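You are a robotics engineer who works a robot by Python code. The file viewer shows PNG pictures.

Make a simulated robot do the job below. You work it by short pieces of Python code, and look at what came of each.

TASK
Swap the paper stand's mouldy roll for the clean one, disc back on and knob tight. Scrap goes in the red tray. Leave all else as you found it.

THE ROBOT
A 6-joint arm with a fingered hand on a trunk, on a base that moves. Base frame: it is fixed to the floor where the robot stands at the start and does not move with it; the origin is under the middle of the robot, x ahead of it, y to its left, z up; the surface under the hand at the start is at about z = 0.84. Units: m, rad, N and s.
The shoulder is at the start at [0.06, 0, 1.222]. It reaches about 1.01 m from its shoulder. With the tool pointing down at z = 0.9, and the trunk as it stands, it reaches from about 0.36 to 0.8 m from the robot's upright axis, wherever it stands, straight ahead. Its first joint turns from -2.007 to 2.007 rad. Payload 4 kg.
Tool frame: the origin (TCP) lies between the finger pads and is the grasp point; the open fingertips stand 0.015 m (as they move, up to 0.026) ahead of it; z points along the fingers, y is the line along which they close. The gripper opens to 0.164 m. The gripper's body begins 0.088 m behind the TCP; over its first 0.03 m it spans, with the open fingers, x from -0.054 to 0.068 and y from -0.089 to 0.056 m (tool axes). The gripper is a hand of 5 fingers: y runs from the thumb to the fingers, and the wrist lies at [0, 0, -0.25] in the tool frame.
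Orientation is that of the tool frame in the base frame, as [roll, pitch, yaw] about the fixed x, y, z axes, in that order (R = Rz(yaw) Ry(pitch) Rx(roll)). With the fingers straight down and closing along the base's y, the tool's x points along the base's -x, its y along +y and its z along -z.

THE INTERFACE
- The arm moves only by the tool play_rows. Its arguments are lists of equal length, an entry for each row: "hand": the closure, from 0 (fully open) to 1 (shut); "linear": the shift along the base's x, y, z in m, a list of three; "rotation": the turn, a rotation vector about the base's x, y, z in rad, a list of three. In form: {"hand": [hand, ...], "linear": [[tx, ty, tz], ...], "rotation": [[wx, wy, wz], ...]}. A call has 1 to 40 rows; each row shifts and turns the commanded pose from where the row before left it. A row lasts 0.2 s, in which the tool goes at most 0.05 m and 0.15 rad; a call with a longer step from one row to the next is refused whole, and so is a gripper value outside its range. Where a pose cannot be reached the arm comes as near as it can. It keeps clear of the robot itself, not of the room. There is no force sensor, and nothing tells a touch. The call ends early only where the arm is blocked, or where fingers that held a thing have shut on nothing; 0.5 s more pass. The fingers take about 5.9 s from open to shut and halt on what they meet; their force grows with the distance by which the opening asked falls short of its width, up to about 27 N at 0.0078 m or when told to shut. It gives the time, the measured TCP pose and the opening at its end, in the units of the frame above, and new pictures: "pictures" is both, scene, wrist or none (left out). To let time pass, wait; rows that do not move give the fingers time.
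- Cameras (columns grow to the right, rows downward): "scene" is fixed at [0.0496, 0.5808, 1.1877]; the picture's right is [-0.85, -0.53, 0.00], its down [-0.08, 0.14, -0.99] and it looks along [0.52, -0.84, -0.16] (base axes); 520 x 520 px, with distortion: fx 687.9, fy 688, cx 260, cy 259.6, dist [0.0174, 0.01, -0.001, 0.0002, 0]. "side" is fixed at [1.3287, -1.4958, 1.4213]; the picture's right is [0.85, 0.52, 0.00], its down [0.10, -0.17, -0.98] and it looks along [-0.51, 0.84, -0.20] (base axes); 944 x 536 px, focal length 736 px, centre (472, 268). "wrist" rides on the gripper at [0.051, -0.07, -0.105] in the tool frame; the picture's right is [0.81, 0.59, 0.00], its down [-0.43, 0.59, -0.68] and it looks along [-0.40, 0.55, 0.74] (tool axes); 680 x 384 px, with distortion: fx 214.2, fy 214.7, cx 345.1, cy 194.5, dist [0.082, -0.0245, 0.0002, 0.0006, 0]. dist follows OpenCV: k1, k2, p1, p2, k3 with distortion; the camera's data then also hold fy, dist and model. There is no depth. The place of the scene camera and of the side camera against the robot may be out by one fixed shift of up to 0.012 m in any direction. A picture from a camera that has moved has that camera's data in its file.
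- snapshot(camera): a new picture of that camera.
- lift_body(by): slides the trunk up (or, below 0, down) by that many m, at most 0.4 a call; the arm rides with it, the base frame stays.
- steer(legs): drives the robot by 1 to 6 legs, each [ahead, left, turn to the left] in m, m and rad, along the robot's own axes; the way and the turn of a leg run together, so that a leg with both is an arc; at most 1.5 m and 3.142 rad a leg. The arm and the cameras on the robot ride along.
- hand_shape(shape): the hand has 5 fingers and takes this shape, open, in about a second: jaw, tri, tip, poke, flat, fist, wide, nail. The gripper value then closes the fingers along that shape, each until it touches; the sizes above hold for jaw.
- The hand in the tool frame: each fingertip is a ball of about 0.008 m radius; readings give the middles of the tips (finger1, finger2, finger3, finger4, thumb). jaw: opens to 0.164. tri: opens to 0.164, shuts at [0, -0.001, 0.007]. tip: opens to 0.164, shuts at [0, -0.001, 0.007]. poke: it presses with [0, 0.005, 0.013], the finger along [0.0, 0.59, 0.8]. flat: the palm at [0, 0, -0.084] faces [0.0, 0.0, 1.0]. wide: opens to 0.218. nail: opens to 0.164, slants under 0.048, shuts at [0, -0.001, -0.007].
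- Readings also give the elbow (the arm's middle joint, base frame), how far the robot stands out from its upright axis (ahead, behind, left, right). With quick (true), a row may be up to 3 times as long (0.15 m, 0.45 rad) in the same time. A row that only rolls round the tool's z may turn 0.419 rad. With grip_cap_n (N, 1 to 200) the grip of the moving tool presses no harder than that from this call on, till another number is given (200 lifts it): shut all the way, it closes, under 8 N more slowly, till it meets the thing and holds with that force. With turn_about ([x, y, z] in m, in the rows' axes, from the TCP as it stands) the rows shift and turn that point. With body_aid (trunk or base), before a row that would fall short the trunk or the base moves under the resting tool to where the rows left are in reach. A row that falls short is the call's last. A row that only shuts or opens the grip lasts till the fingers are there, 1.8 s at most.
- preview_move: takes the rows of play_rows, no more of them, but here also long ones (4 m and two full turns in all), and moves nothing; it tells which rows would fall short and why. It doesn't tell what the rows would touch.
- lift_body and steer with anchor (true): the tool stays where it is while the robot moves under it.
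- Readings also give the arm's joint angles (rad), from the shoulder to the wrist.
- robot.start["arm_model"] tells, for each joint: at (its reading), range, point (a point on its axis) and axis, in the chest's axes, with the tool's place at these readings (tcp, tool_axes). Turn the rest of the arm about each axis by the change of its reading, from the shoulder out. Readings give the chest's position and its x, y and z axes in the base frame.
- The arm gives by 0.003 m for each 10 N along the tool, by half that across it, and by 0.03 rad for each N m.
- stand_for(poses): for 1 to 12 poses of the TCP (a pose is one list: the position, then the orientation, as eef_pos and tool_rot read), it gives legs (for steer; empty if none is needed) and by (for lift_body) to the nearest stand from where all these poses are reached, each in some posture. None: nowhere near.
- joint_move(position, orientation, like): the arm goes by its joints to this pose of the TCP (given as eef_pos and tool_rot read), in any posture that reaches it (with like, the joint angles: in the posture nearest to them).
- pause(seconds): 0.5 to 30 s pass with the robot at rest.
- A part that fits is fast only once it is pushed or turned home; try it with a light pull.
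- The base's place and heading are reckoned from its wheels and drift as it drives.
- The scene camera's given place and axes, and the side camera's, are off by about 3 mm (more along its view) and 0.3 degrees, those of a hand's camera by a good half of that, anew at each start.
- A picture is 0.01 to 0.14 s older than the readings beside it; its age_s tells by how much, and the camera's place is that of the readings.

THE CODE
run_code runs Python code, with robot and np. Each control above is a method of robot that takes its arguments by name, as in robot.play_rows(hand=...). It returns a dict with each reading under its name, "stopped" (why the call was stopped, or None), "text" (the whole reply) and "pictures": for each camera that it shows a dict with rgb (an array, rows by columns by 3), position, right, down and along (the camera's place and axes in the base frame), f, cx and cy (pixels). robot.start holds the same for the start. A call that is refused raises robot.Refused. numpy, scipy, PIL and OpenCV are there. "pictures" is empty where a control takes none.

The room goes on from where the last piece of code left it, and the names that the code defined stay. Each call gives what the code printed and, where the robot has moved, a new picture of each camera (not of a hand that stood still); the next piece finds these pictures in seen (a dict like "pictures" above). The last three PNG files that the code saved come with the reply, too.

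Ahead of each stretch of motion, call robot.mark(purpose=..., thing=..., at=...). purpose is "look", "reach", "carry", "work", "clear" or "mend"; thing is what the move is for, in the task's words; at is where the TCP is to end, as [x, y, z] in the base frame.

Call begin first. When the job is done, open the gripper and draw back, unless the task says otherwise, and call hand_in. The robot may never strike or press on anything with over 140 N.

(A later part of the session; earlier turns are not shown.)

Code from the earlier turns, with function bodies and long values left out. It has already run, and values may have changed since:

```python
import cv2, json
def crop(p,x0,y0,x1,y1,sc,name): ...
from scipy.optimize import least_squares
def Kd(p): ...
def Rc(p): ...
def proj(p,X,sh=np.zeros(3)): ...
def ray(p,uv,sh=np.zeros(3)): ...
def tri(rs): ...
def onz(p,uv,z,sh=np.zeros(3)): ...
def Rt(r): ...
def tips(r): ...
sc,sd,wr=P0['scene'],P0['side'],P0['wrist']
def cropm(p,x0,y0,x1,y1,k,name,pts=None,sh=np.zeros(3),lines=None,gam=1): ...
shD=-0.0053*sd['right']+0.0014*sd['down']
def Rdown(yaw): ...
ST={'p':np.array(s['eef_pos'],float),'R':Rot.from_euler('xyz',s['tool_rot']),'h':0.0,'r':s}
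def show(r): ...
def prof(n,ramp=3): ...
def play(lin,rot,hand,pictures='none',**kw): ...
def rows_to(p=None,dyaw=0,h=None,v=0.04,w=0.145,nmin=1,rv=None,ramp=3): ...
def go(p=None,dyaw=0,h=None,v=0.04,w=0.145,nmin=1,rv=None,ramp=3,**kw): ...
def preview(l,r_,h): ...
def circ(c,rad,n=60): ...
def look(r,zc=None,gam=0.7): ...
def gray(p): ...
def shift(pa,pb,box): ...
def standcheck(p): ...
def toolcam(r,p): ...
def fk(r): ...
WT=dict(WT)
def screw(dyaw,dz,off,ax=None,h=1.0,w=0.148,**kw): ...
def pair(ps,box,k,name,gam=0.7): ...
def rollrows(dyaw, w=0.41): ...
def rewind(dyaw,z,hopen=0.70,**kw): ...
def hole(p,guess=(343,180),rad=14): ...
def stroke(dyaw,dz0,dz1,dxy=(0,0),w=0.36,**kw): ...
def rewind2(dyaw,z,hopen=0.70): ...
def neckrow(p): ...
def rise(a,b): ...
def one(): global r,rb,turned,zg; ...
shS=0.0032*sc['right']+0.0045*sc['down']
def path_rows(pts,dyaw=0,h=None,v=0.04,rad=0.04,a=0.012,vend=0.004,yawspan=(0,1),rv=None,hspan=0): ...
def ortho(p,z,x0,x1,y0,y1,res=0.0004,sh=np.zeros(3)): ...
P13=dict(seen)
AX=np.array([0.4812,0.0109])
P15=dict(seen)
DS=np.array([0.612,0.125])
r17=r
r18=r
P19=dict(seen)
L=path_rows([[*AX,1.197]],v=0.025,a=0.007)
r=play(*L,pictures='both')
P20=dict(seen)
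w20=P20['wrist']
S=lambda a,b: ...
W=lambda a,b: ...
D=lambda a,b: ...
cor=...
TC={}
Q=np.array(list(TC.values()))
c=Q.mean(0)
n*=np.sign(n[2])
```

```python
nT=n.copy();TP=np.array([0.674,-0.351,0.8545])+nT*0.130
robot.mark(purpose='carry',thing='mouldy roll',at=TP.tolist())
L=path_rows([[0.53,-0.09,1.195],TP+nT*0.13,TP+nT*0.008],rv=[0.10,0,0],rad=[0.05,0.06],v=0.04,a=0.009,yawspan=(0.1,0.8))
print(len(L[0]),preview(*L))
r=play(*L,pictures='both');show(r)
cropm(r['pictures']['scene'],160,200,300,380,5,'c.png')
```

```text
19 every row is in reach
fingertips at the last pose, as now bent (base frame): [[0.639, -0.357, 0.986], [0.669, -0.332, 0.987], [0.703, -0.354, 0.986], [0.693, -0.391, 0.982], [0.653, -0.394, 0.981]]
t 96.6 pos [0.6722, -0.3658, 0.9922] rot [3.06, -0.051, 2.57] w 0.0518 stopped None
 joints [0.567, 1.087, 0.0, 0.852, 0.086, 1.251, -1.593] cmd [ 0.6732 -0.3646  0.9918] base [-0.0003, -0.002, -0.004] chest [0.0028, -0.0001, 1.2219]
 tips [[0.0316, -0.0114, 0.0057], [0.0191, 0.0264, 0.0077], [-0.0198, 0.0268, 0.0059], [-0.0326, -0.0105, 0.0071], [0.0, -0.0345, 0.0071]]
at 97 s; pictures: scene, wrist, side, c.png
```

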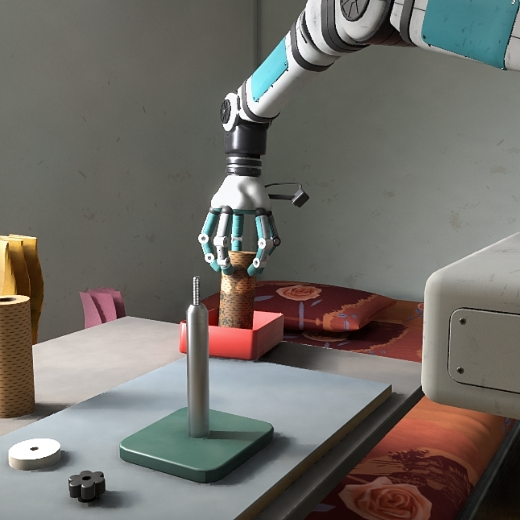

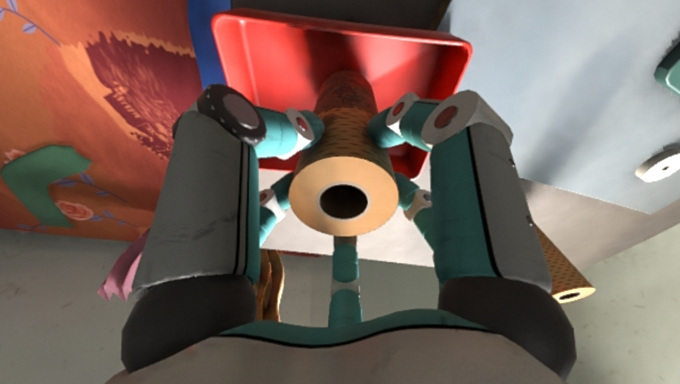

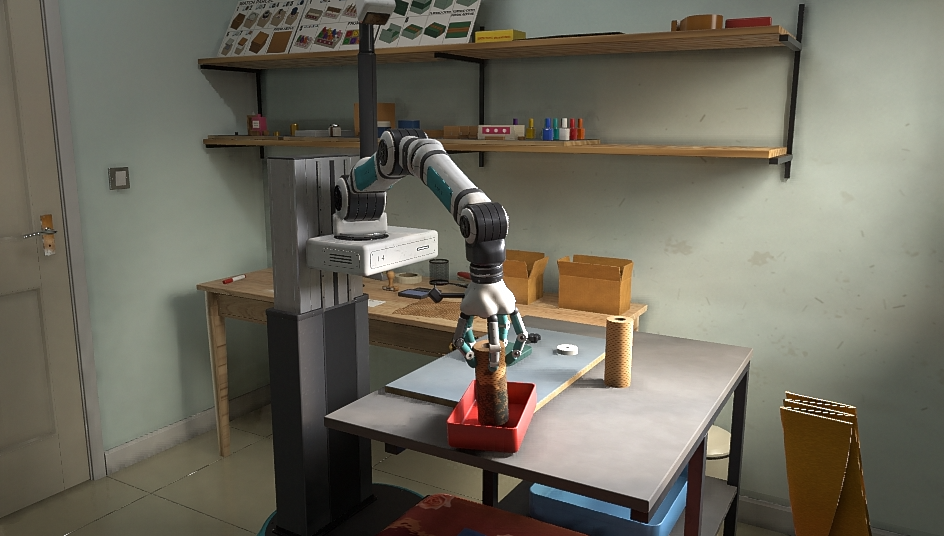

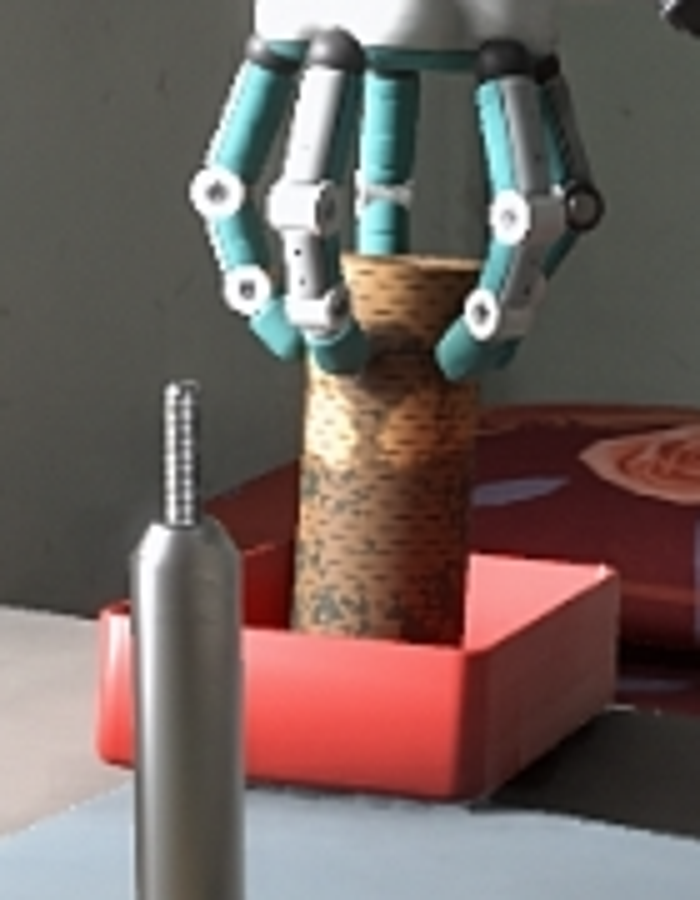

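```python
P21=dict(seen);r21=r
r=play(np.outer([-0.004,-0.003,-0.002],nT),np.zeros((3,3)),[1]*3,pictures='both');show(r)
a=robot.snapshot(camera='scene')['pictures']['scene']
print('hand',shift(P21['scene'],a,(210,150,275,205)),'roll',shift(P21['scene'],a,(222,278,250,305)),'expected',np.diff(proj(sc,[TP,TP-nT*0.009]),axis=0),'tray',shift(P21['scene'],a,(256,308,290,362)))
pair([P21['wrist'],r['pictures']['wrist']],(200,0,490,250),2.6,'a.png')
```

```text
t 97.4 pos [0.6707, -0.3652, 0.9833] rot [3.06, -0.051, 2.57] w 0.0522 stopped None
 joints [0.567, 1.1, 0.0, 0.85, 0.086, 1.241, -1.593] cmd [ 0.6733 -0.3637  0.9829] base [-0.0003, -0.002, -0.004] chest [0.0028, -0.0001, 1.2219]
 tips [[0.0316, -0.0114, 0.0057], [0.0183, 0.0277, 0.006], [-0.0201, 0.0261, 0.0062], [-0.0326, -0.0105, 0.0071], [0.0, -0.0345, 0.0071]]
hand [-0.25  5.32  0.99] roll [-0.16  4.88  1.  ] expected [[-0.2942  5.3493]] tray [-0.02  0.04  1.  ]
at 97 s; pictures: scene, wrist, side, a.png
```

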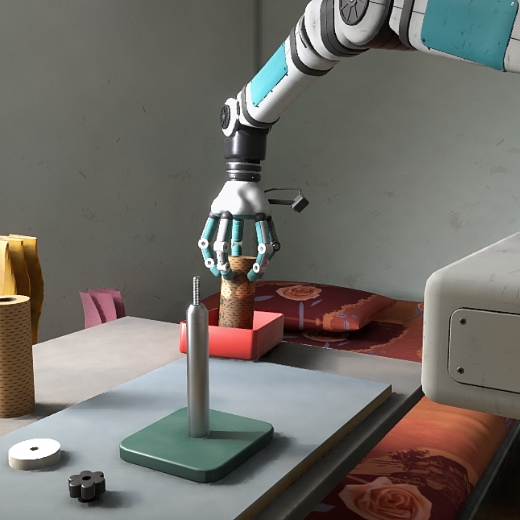

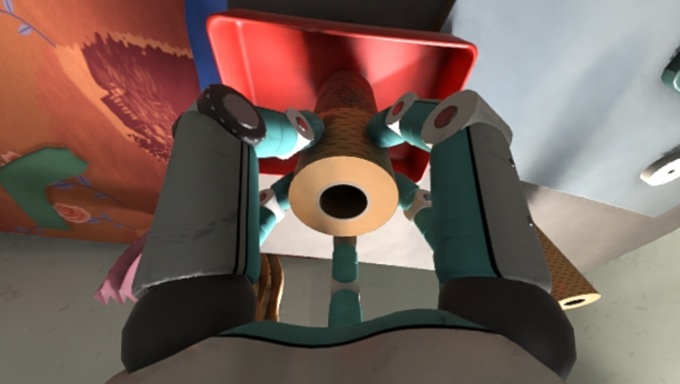

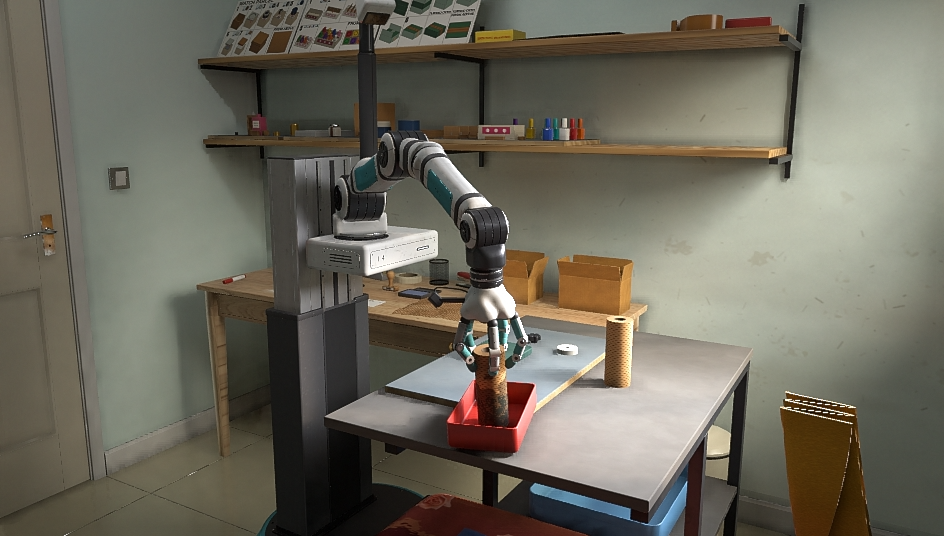

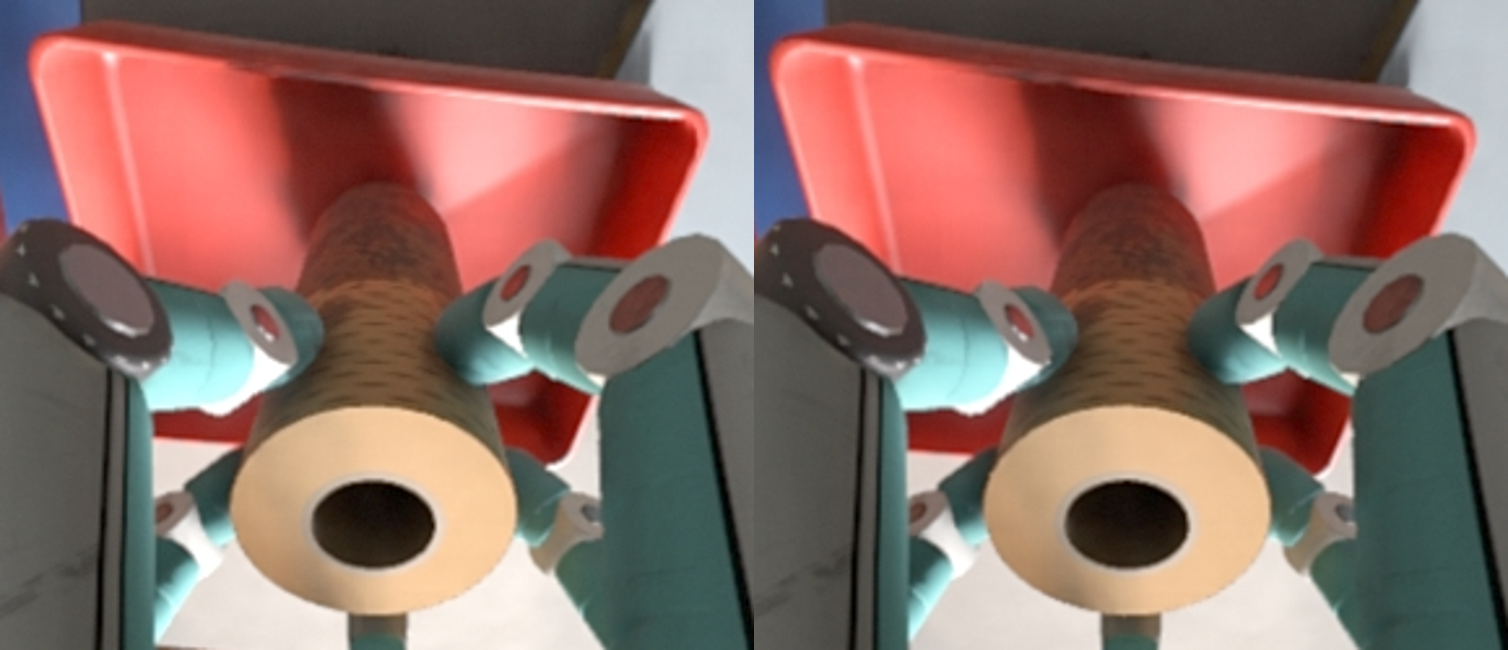

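```python
def snap(c='scene'): return robot.snapshot(camera=c)['pictures'][c]
for i in range(2):
    a=snap()
    r=play([-0.003*nT],[[0,0,0]],[1]);b=snap()
    k=shift(a,b,(222,283,250,308));print('roll',k,'hand',shift(a,b,(210,155,275,210)),'tray',shift(P21['scene'],b,(256,308,290,362)),r['eef_pos'])
    if k[1]<1.2: break
```

```text
roll [0.14 0.13 1.  ] hand [0.25 0.25 1.  ] tray [0.05 0.06 1.  ] [0.6703, -0.365, 0.9829]
at 98 s; pictures: scene, wrist, side
```

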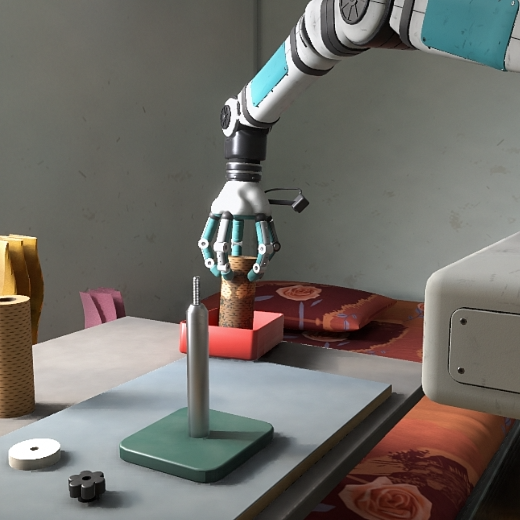

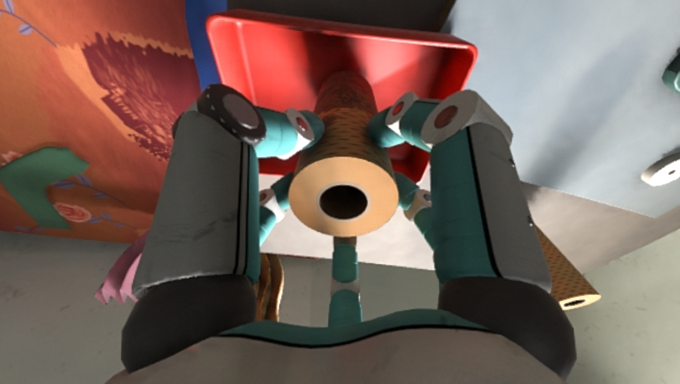

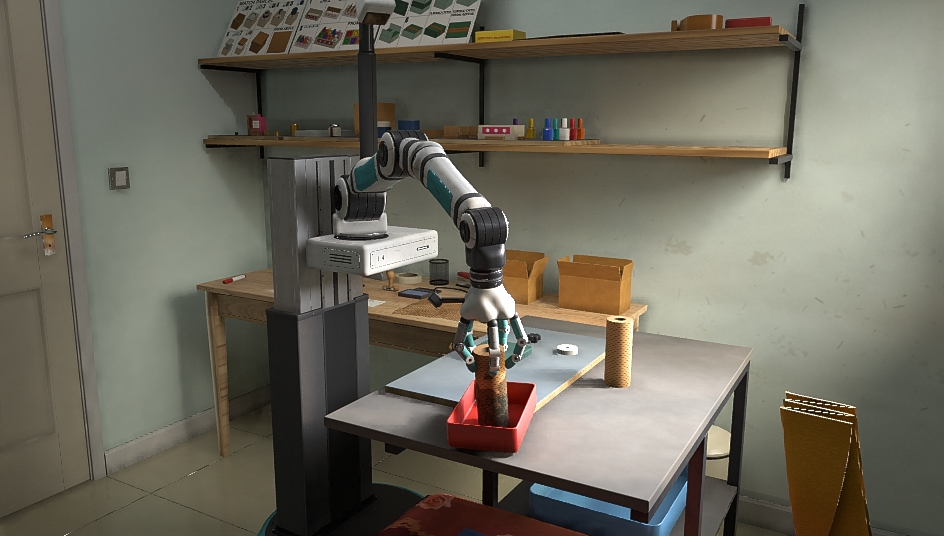

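```python
robot.mark(purpose='clear',thing='mouldy roll',at=(TP+nT*0.06).tolist())
r=play([nT*0.002,[0,0,0]],np.zeros((2,3)),[0.62,0.46]);print(r['grip_width'])
CR=np.array([0.783,0.0175])
L=path_rows([TP+nT*0.068,[*CR,1.045],[*CR,1.018]],rv=[-0.10,0,0],rad=[0.02,0.025],v=0.04,a=0.008,yawspan=(0.2,0.8))
t=preview(*L);print(len(L[0]),t)
if t.startswith('every'):
    robot.mark(purpose='reach',thing='clean roll',at=[*CR,0.97])
    r=play(*L,pictures='both');show(r)
    cropm(r['pictures']['wrist'],275,90,415,230,7,'a.png')
```

```text
0.0868
18 every row is in reach
fingertips at the last pose, as now bent (base frame): [[0.731, 0.029, 1.01], [0.779, 0.067, 1.01], [0.83, 0.034, 1.01], [0.813, -0.024, 1.01], [0.752, -0.028, 1.01]]
t 104.3 pos [0.7808, 0.0149, 1.0183] rot [-3.134, 0.001, 2.566] w 0.0869 stopped None
 joints [-0.024, 1.04, 0.0, 0.867, -0.005, 1.234, -0.969] cmd [0.783  0.0175 1.018 ] base [-0.0003, -0.002, -0.004] chest [0.0033, 0.0005, 1.2217]
 tips [[0.0491, -0.0155, 0.0077], [0.0299, 0.0416, 0.0075], [-0.0302, 0.0416, 0.0076], [-0.0489, -0.0155, 0.0073], [0.0001, -0.0517, 0.0076]]
at 104 s; pictures: scene, wrist, side, a.png
```

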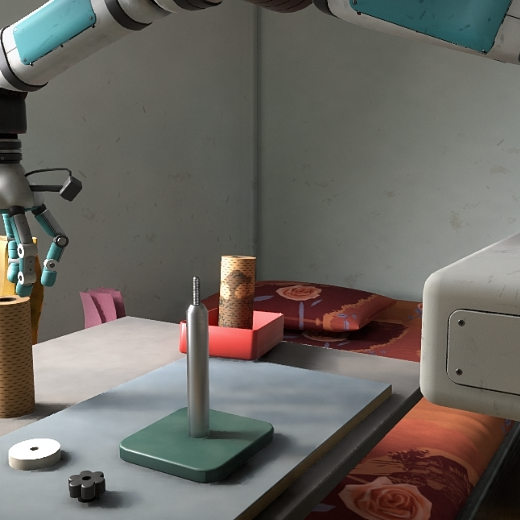

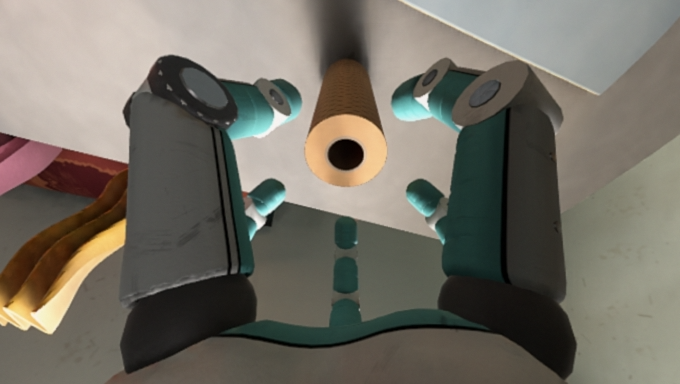

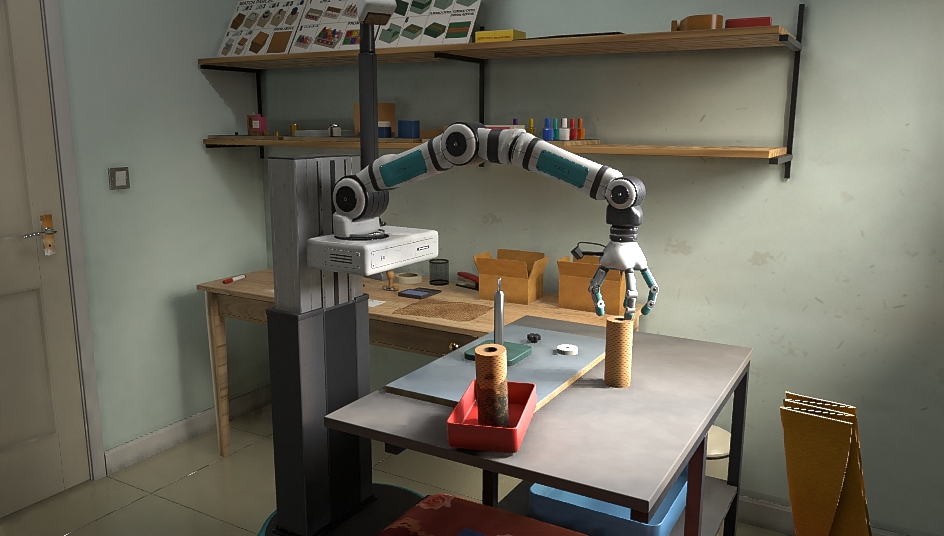

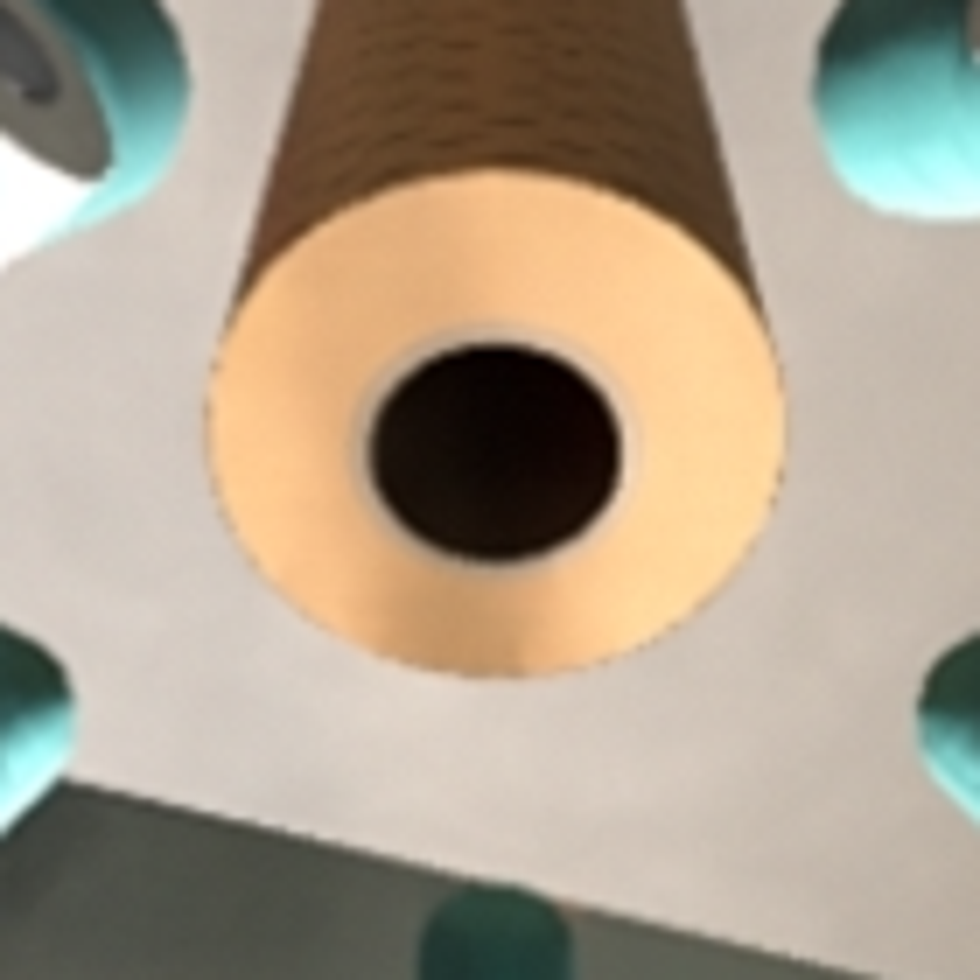

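```python
P22=dict(seen);r22=r
from scipy.ndimage import map_coordinates
def fitcirc(p,cam,c0,rad,fixz=False,span=3,arcs=None,sh=np.zeros(3)):
    img=cv2.GaussianBlur(np.asarray(p['rgb']).astype(np.float32),(0,0),0.6);c=np.array(c0,float)
    for it in range(3):
        uv=proj(cam,circ(c,rad,121),sh)[:-1];t=np.roll(uv,-1,0)-np.roll(uv,1,0);nn=np.c_[t[:,1],-t[:,0]];nn/=np.linalg.norm(nn,axis=1)[:,None]
        sp=span if it==0 else 2
        ss=np.arange(-sp,sp+.01,0.1);Q=uv[:,None]+ss[None,:,None]*nn[:,None]
        def smp(Q): return np.stack([map_coordinates(img[...,k],[Q[...,1]-.5,Q[...,0]-.5],order=3) for k in range(3)],-1)
        G=np.linalg.norm(smp(Q+.5*nn[:,None])-smp(Q-.5*nn[:,None]),axis=-1);j=G.argmax(1);ok=(j>0)&(j<len(ss)-1)&(G.max(1)>12)
        E=Q[np.arange(len(j)),j][ok];rs=[ray(cam,e,sh) for e in E];O=rs[0][0];V=np.array([v for _,v in rs])
        def f(x):
            z,rr=(c[2],x[2]) if fixz else (x[2],rad)
            X=O+V*((z-O[2])/V[:,2])[:,None];return np.linalg.norm(X[:,:2]-x[:2],axis=1)-rr
        sol=least_squares(f,[c[0],c[1],rad if fixz else c[2]],loss='cauchy',f_scale=0.0002,x_scale=0.001)
        if fixz: c[:2]=sol.x[:2];rad=sol.x[2]
        else: c=sol.x
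    return c,round(float(rad),5),int(ok.sum()),round(float(np.median(abs(sol.fun))),5)
print('old open',fitcirc(r18['pictures']['wrist'],WT,[0,-0.001,-0.021],0.0288,span=5),fitcirc(r18['pictures']['wrist'],WT,[0,-0.001,-0.021],0.0125,True,span=5))
print('old held',fitcirc(P20['wrist'],WT,[0,-0.001,-0.021],0.0288,span=5),fitcirc(P20['wrist'],WT,[0,-0.001,-0.021],0.0125,True,span=5))
print('clean',fitcirc(P22['wrist'],WT,[0,0,0.028],0.0288,span=5),fitcirc(P22['wrist'],WT,[0,0,0.028],0.0125,True,span=5))
print('disc held',fitcirc(P15['wrist'],WT,[0,0,0.004],0.0262,span=5),fitcirc(P15['wrist'],WT,[0,0,0.004],0.0045,True,span=4))
print('disc on stud',fitcirc(P13['wrist'],WT,[0.001,0,0.004],0.0262,span=5))
print('disc on board',fitcirc(r17['pictures']['wrist'],WT,[0,0,0.024],0.0262,span=5))
```

```text
old open (array([ 0.0026, -0.0049, -0.024 ]), 0.0288, 110, 0.00013) (array([ 0.0009, -0.0027, -0.021 ]), 0.01319, 108, 6e-05)
old held (array([ 0.0034, -0.0052, -0.0245]), 0.0288, 114, 0.00016) (array([ 0.0013, -0.0027, -0.021 ]), 0.01323, 120, 7e-05)
clean (array([ 0.0028, -0.0032,  0.0252]), 0.0288, 119, 0.00018) (array([ 0.0019, -0.0016,  0.028 ]), 0.01294, 120, 6e-05)
disc held (array([ 0.0029, -0.0028,  0.0016]), 0.0262, 96, 0.00013) (array([ 0.0018, -0.0013,  0.004 ]), 0.00449, 120, 6e-05)
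disc on stud (array([ 0.0045, -0.0031,  0.0015]), 0.0262, 115, 8e-05)
disc on board (array([ 0.0028, -0.0039,  0.0216]), 0.0262, 120, 7e-05)
at 104 s; pictures: none, as the robot has not moved
```

```python
robot.mark(purpose='reach',thing='clean roll',at=[*CR,0.969])
l,w_,h=path_rows([[*CR,0.969]],h=0.55,v=0.016,a=0.006)
r=play(np.vstack([l,[[0,0,0]]]),np.vstack([w_,[[0,0,0]]]),h+[1.0],pictures='both',grip_cap_n=12);show(r)
print('clean held',fitcirc(r['pictures']['wrist'],WT,[0.003,-0.004,-0.024],0.0288,span=5))
L=path_rows([[*CR,1.03],[0.62,0.013,1.205],[*AX,1.205],[*AX,1.19]],rad=[0.04,0.06,0.012],v=0.035,a=0.008)
t=preview(*L);print(len(L[0]),t)
if t.startswith('every') and 0.048<r['grip_width']<0.058:
    robot.mark(purpose='carry',thing='clean roll',at=[0.48,0.009,1.001])
    r=play(*L,pictures='both');show(r)
    print('clean held',fitcirc(r['pictures']['wrist'],WT,[0.003,-0.004,-0.024],0.0288,span=5))
    pair([P20['wrist'],snap('wrist')],(285,10,405,240),4.5,'a.png')
    pair([P20['scene'],snap()],(150,225,240,325),8,'b.png')
```

```text
t 107.4 pos [0.7802, 0.0167, 0.9675] rot [-3.134, 0.0, 2.566] w 0.0521 stopped None
 joints [-0.024, 1.103, 0.0, 0.88, -0.005, 1.159, -0.969] cmd [0.783  0.0175 0.969 ] base [-0.0003, -0.002, -0.004] chest [0.0034, 0.0006, 1.2217]
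 tips [[0.0307, -0.0103, 0.0078], [0.0209, 0.026, 0.0078], [-0.02, 0.0281, 0.0058], [-0.0336, -0.0109, 0.0066], [0.0002, -0.0331, 0.006]]
clean held (array([ 0.0031, -0.0039, -0.025 ]), 0.0288, 118, 9e-05)
17 every row is in reach
fingertips at the last pose, as now bent (base frame): [[0.448, 0.018, 1.182], [0.477, 0.043, 1.182], [0.511, 0.022, 1.183], [0.501, -0.018, 1.183], [0.461, -0.018, 1.183]]
t 111.1 pos [0.4778, 0.0084, 1.1888] rot [-3.134, 0.001, 2.566] w 0.0518 stopped None
 joints [-0.021, -0.01, 0.0, 2.018, -0.007, 1.136, -0.972] cmd [0.4812 0.0109 1.19  ] base [-0.0003, -0.002, -0.004] chest [0.0015, 0.0011, 1.2217]
 tips [[0.0309, -0.0092, 0.006], [0.0209, 0.026, 0.0078], [-0.02, 0.0281, 0.0058], [-0.0336, -0.0109, 0.0066], [0.0002, -0.0331, 0.006]]
clean held (array([ 0.0031, -0.0037, -0.0251]), 0.0288, 119, 9e-05)
at 111 s; pictures: scene, wrist, side, a.png, b.png
```

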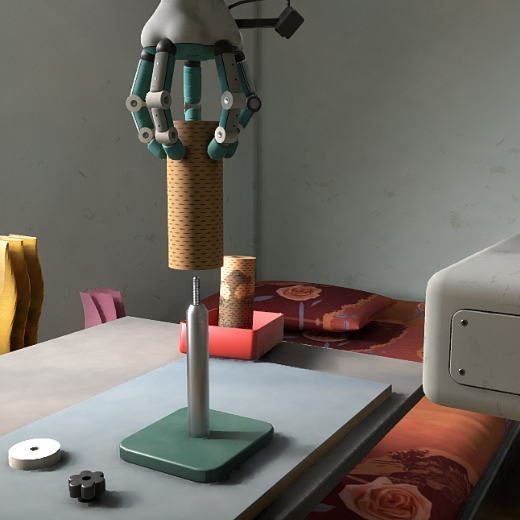

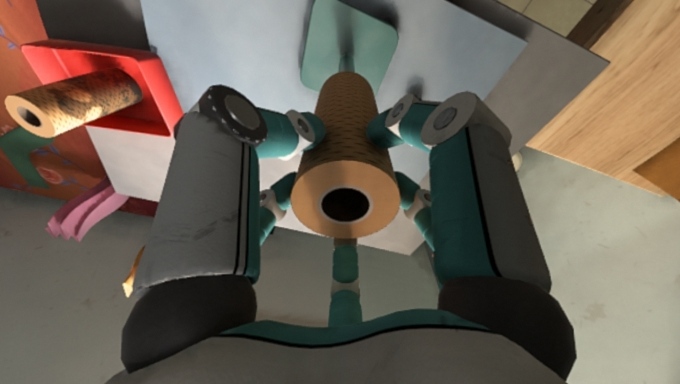

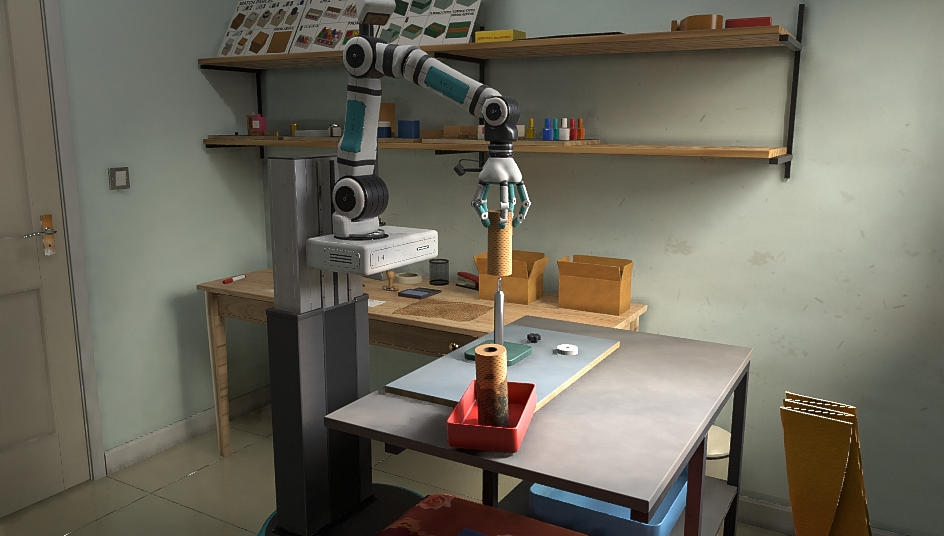

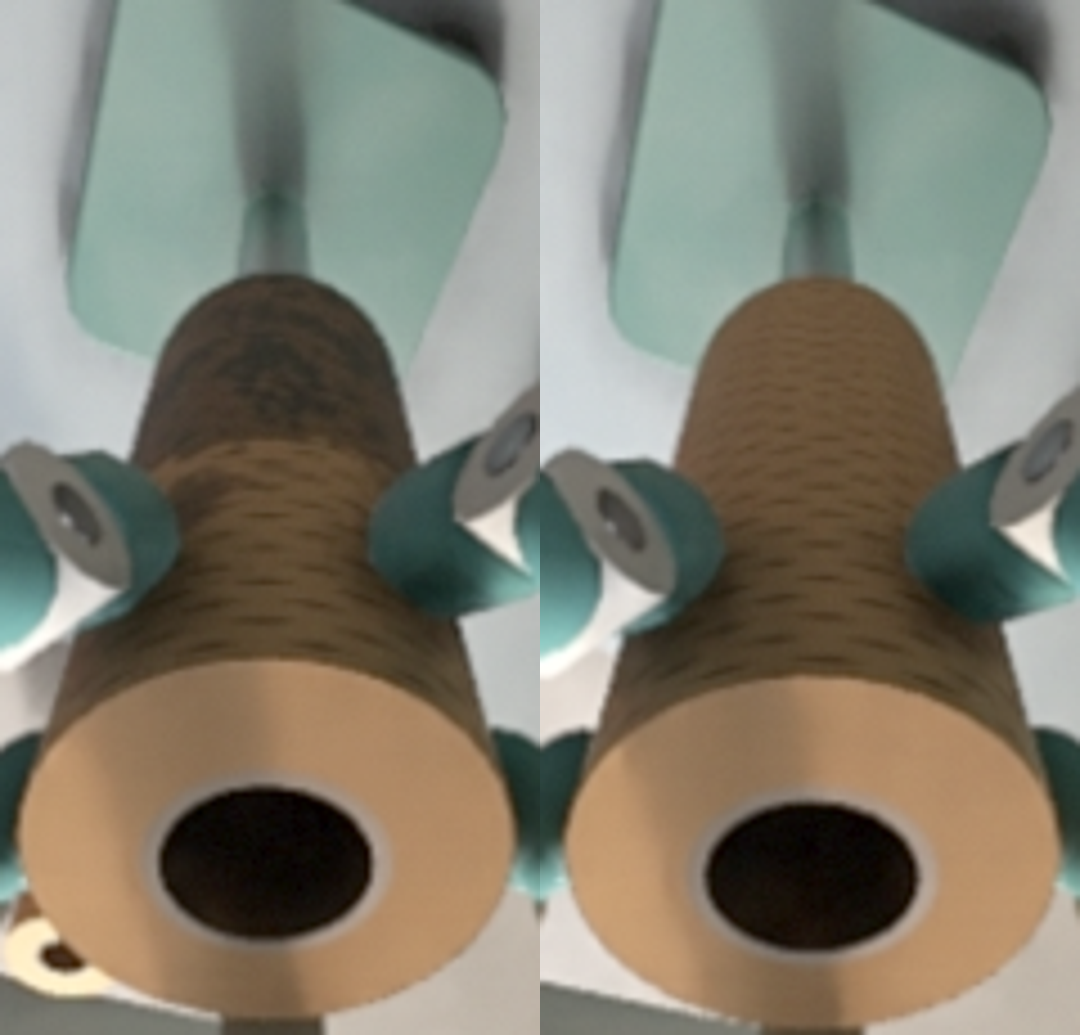

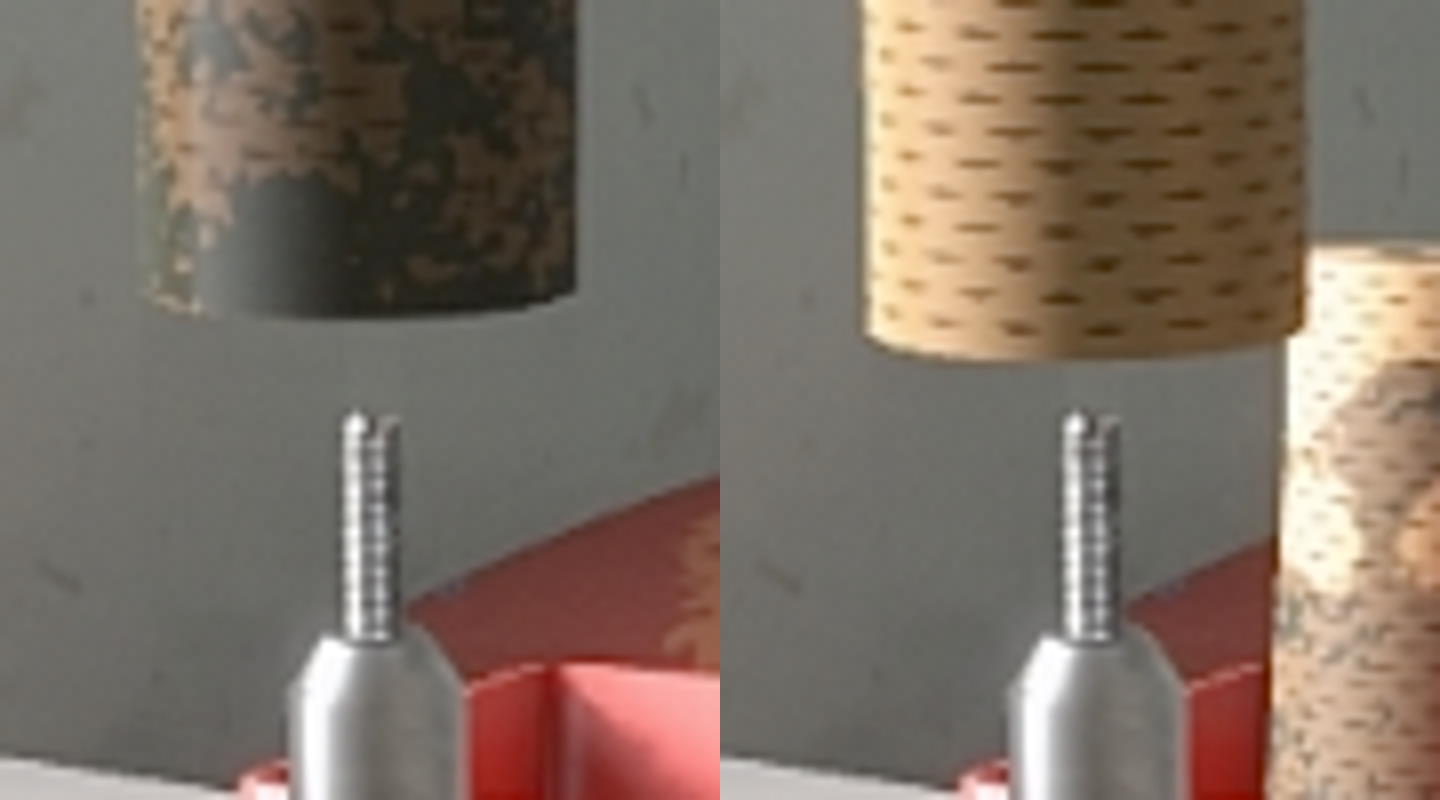

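```python
robot.mark(purpose='carry',thing='clean roll',at=[0.48,0.009,1.0])
r=play(*path_rows([[*AX,1.12]],v=0.012,a=0.005,vend=0.006),pictures='both')
c=fitcirc(r['pictures']['wrist'],WT,[0.003,-0.004,-0.025],0.0288,span=5);print(r['eef_pos'],c);standcheck(r['pictures']['scene'])
if not r['stopped'] and abs(c[0][2]+0.025)<0.002 and r['eef_pos'][2]<1.122:
    r=play(*path_rows([[*AX,1.0005]],v=0.02,a=0.006,vend=0.003),pictures='both');show(r)
    print(fitcirc(r['pictures']['wrist'],WT,[0.003,-0.004,-0.025],0.0288,span=5));standcheck(r['pictures']['scene'])
pair([P19['scene'],snap()],(140,260,260,460),5,'b.png')
```

```text
[0.4793, 0.0082, 1.1208] (array([ 0.0028, -0.0036, -0.025 ]), 0.0288, 120, 0.00011)
baseL [ 0.58 -0.18  0.99] baseF [ 0.63 -0.38  0.99] baseR [ 0.64 -0.13  0.97] 
t 115.1 pos [0.479, 0.0084, 1.0011] rot [-3.134, 0.001, 2.566] w 0.0517 stopped None
 joints [-0.023, 0.297, 0.0, 2.189, -0.009, 0.658, -0.965] cmd [0.4812 0.0109 1.0005] base [-0.0003, -0.002, -0.004] chest [0.0019, 0.0012, 1.2217]
 tips [[0.0309, -0.0092, 0.006], [0.0199, 0.0275, 0.0074], [-0.0212, 0.028, 0.0063], [-0.0336, -0.0109, 0.0066], [0.0002, -0.0331, 0.006]]
(array([ 0.0029, -0.0036, -0.025 ]), 0.0288, 113, 8e-05)
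baseL [ 0.56 -0.19  0.99] baseF [ 0.55 -0.39  0.99] baseR [ 0.3  -0.28  1.  ]
at 115 s; pictures: scene, wrist, side, b.png
```

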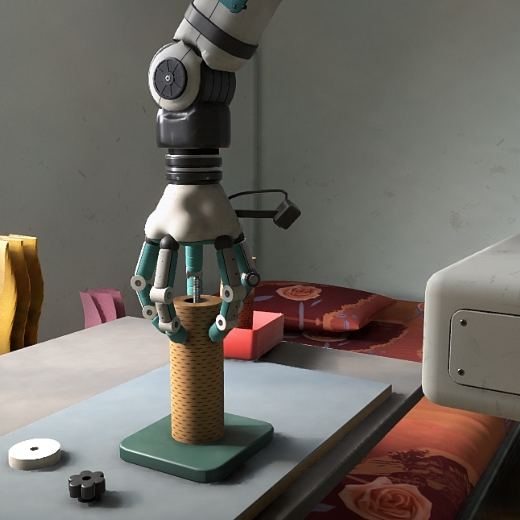

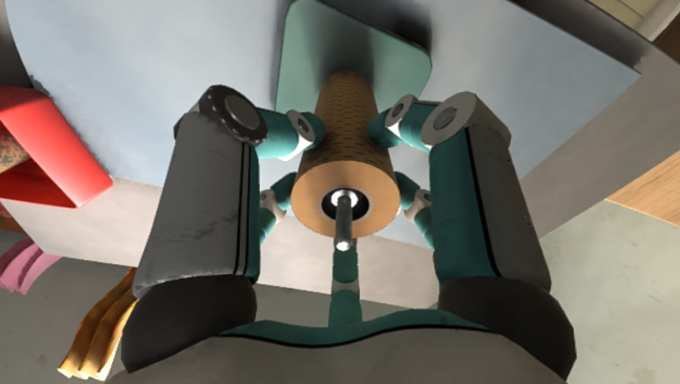

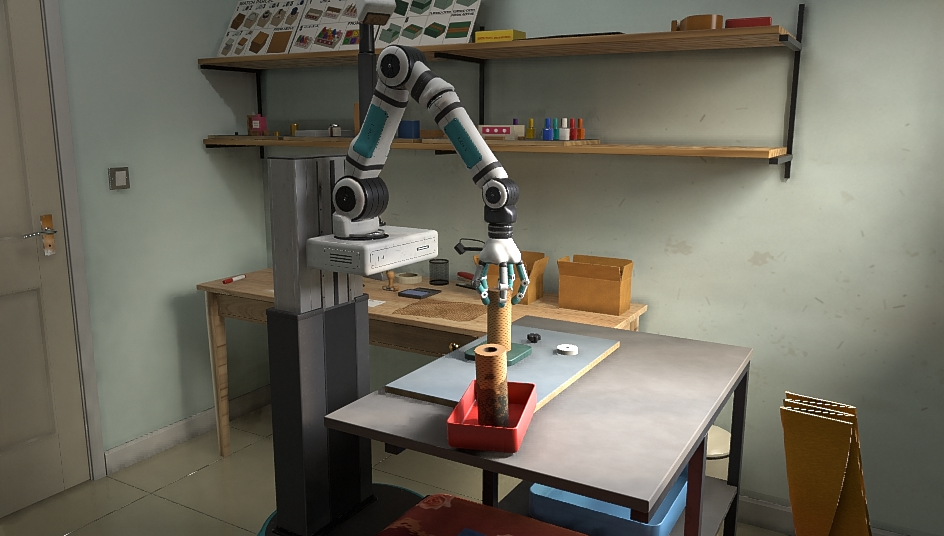

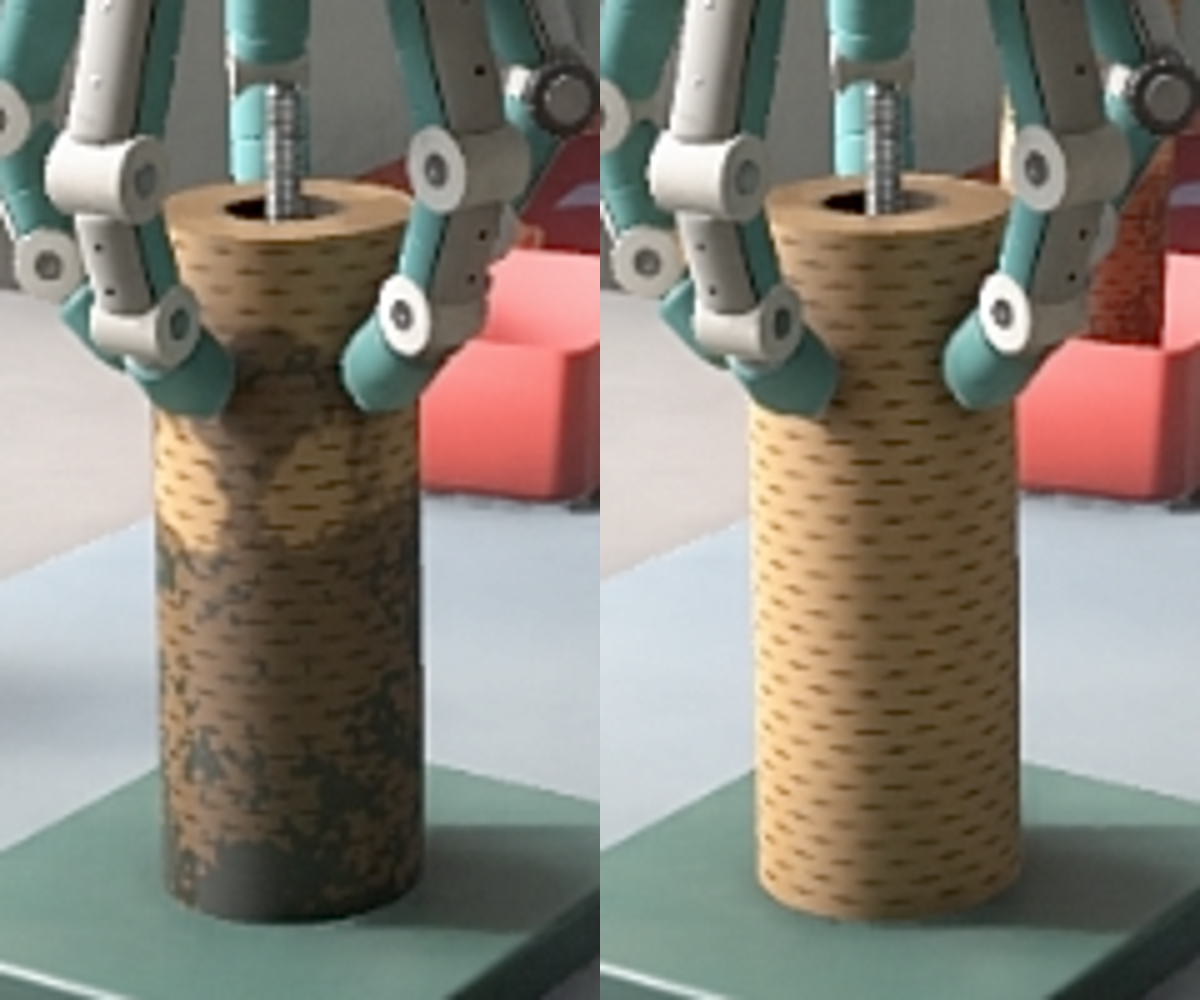

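```python
r=play([[0,0,-0.0015]],[[0,0,0]],[1])
robot.mark(purpose='clear',thing='clean roll',at=[0.48,0.009,1.08])
r=play([[0,0,0]],[[0,0,0]],[0.54],pictures='both');r23=r
robot.mark(purpose='reach',thing='disc',at=[*DS,0.873])
L=path_rows([[*AX,1.105],[*DS,1.105],[*DS,0.894]],h=0.54,rad=[0.03,0.07])
r=play(*L,pictures='both');show(r)
print('disc',fitcirc(r['pictures']['wrist'],WT,[0.003,-0.003,0.022],0.0262,span=5))
pair([r18['pictures']['scene'],r23['pictures']['scene'],snap()],(140,260,260,460),4,'b.png')
```

```text
t 120.2 pos [0.6089, 0.1231, 0.8932] rot [-3.134, 0.001, 2.566] w 0.0752 stopped None
 joints [-0.222, 0.801, 0.0, 1.676, -0.009, 0.667, -0.766] cmd [0.612 0.125 0.894] base [-0.0003, -0.002, -0.004] chest [0.0028, 0.0026, 1.222]
 tips [[0.0433, -0.0145, 0.0067], [0.0273, 0.0378, 0.0069], [-0.0272, 0.0367, 0.0068], [-0.0428, -0.0139, 0.0068], [0.0002, -0.0451, 0.0072]]
disc (array([ 0.0012, -0.0022,  0.0235]), 0.0262, 120, 9e-05)
at 120 s; pictures: scene, wrist, side, b.png
```

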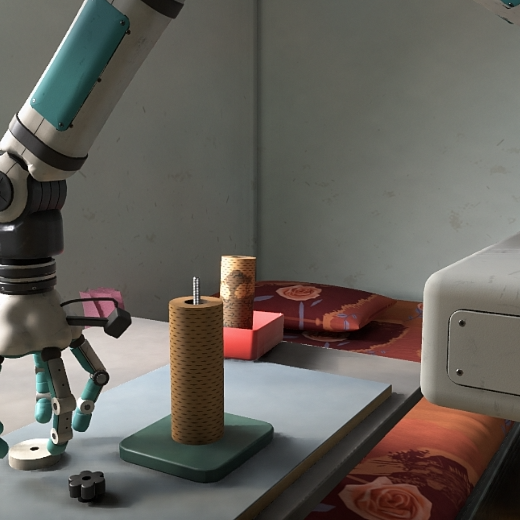

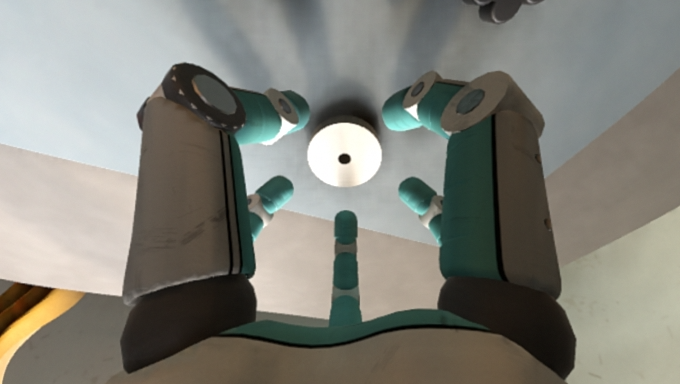

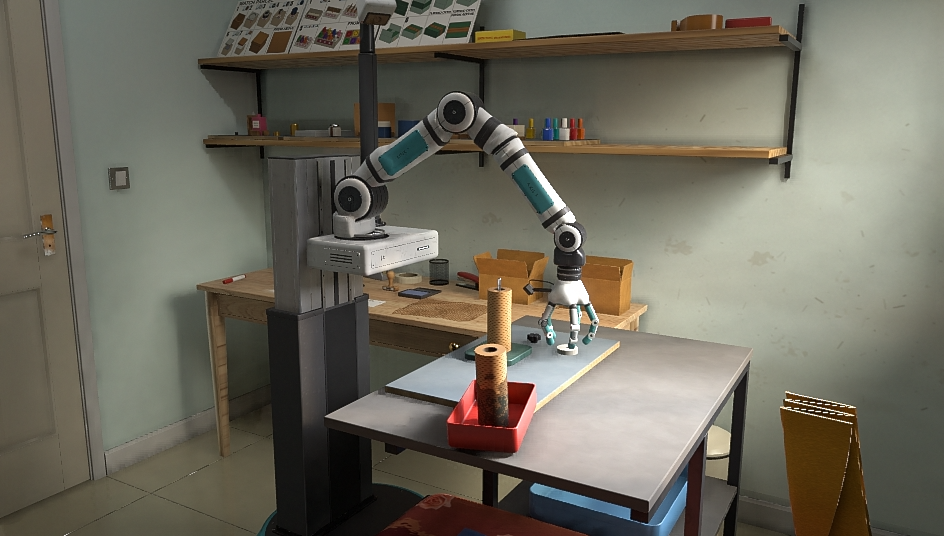

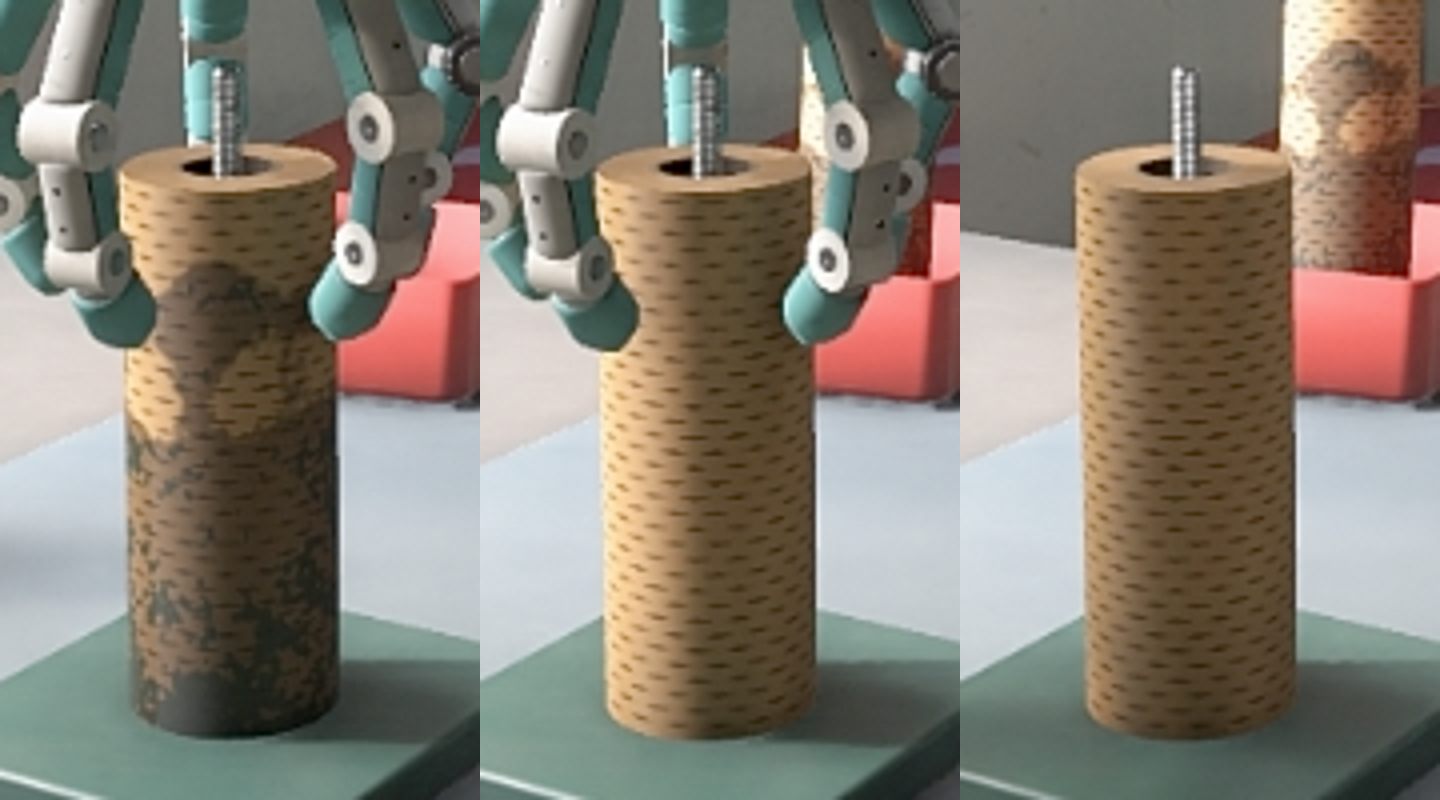

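```python
P24=dict(seen)
l,w_,h=path_rows([[0.6126,0.1241,0.8745]],h=0.58,v=0.01,a=0.004,vend=0.003)
r=play(np.vstack([l,[[0,0,0]]]),np.vstack([w_,[[0,0,0]]]),h+[1.0],pictures='both',grip_cap_n=8);show(r)
if 0.043<r['grip_width']<0.052:
    robot.mark(purpose='carry',thing='disc',at=[0.48,0.009,1.038])
    r=play(*path_rows([[*ST['p'][:2],1.105],[*AX,1.105],[*AX,1.0755]],rad=[0.06,0.02],a=0.009,vend=0.003),pictures='both');show(r)
    wn,sn=snap('wrist'),snap()
    for p in(P15['wrist'],wn): print('disc held',fitcirc(p,WT,[0.002,-0.002,0.003],0.0262,span=5),fitcirc(p,WT,[0.002,-0.001,0.004],0.0045,True,span=4))
    print('base in wrist',shift(P15['wrist'],wn,(375,15,425,60)),shift(P15['wrist'],wn,(275,5,312,100)),'hand in scene',shift(P15['scene'],sn,(135,120,250,240)),'disc in scene',shift(P15['scene'],sn,(189,252,205,264)))
    pair([P15['wrist'],wn],(285,50,405,220),6,'a.png')
    pair([P15['scene'],sn],(150,230,245,325),8,'b.png')
```

```text
t 123.1 pos [0.6094, 0.1236, 0.8741] rot [-3.134, 0.001, 2.566] w 0.0479 stopped None
 joints [-0.22, 0.846, 0.0, 1.66, -0.009, 0.639, -0.768] cmd [0.6126 0.1241 0.8745] base [-0.0003, -0.002, -0.004] chest [0.0029, 0.0025, 1.222]
 tips [[0.0288, -0.0097, 0.0063], [0.0189, 0.0253, 0.0064], [-0.0178, 0.0247, 0.0064], [-0.03, -0.009, 0.0061], [-0.0003, -0.0318, 0.006]]
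t 126.7 pos [0.4801, 0.0098, 1.0752] rot [-3.134, 0.001, 2.566] w 0.0478 stopped None
 joints [-0.023, 0.148, 0.0, 2.149, -0.007, 0.845, -0.967] cmd [0.4812 0.0109 1.0755] base [-0.0003, -0.002, -0.004] chest [0.0012, 0.0011, 1.2213]
 tips [[0.0292, -0.0088, 0.006], [0.0189, 0.0253, 0.0064], [-0.0178, 0.0247, 0.0064], [-0.03, -0.009, 0.0061], [-0.0003, -0.0318, 0.006]]
disc held (array([ 0.0029, -0.0028,  0.0016]), 0.0262, 96, 0.00012) (array([ 0.0018, -0.0013,  0.004 ]), 0.00449, 120, 6e-05)
disc held (array([ 0.0028, -0.0028,  0.0026]), 0.0262, 90, 0.00013) (array([ 0.0022, -0.0021,  0.004 ]), 0.00441, 120, 5e-05)
base in wrist [-0.22 -0.73  1.  ] [ 0.04 -1.16  1.  ] hand in scene [-0.66 -1.02  0.99] disc in scene [-0.72  0.17  0.96]
at 127 s; pictures: scene, wrist, side, a.png, b.png
```

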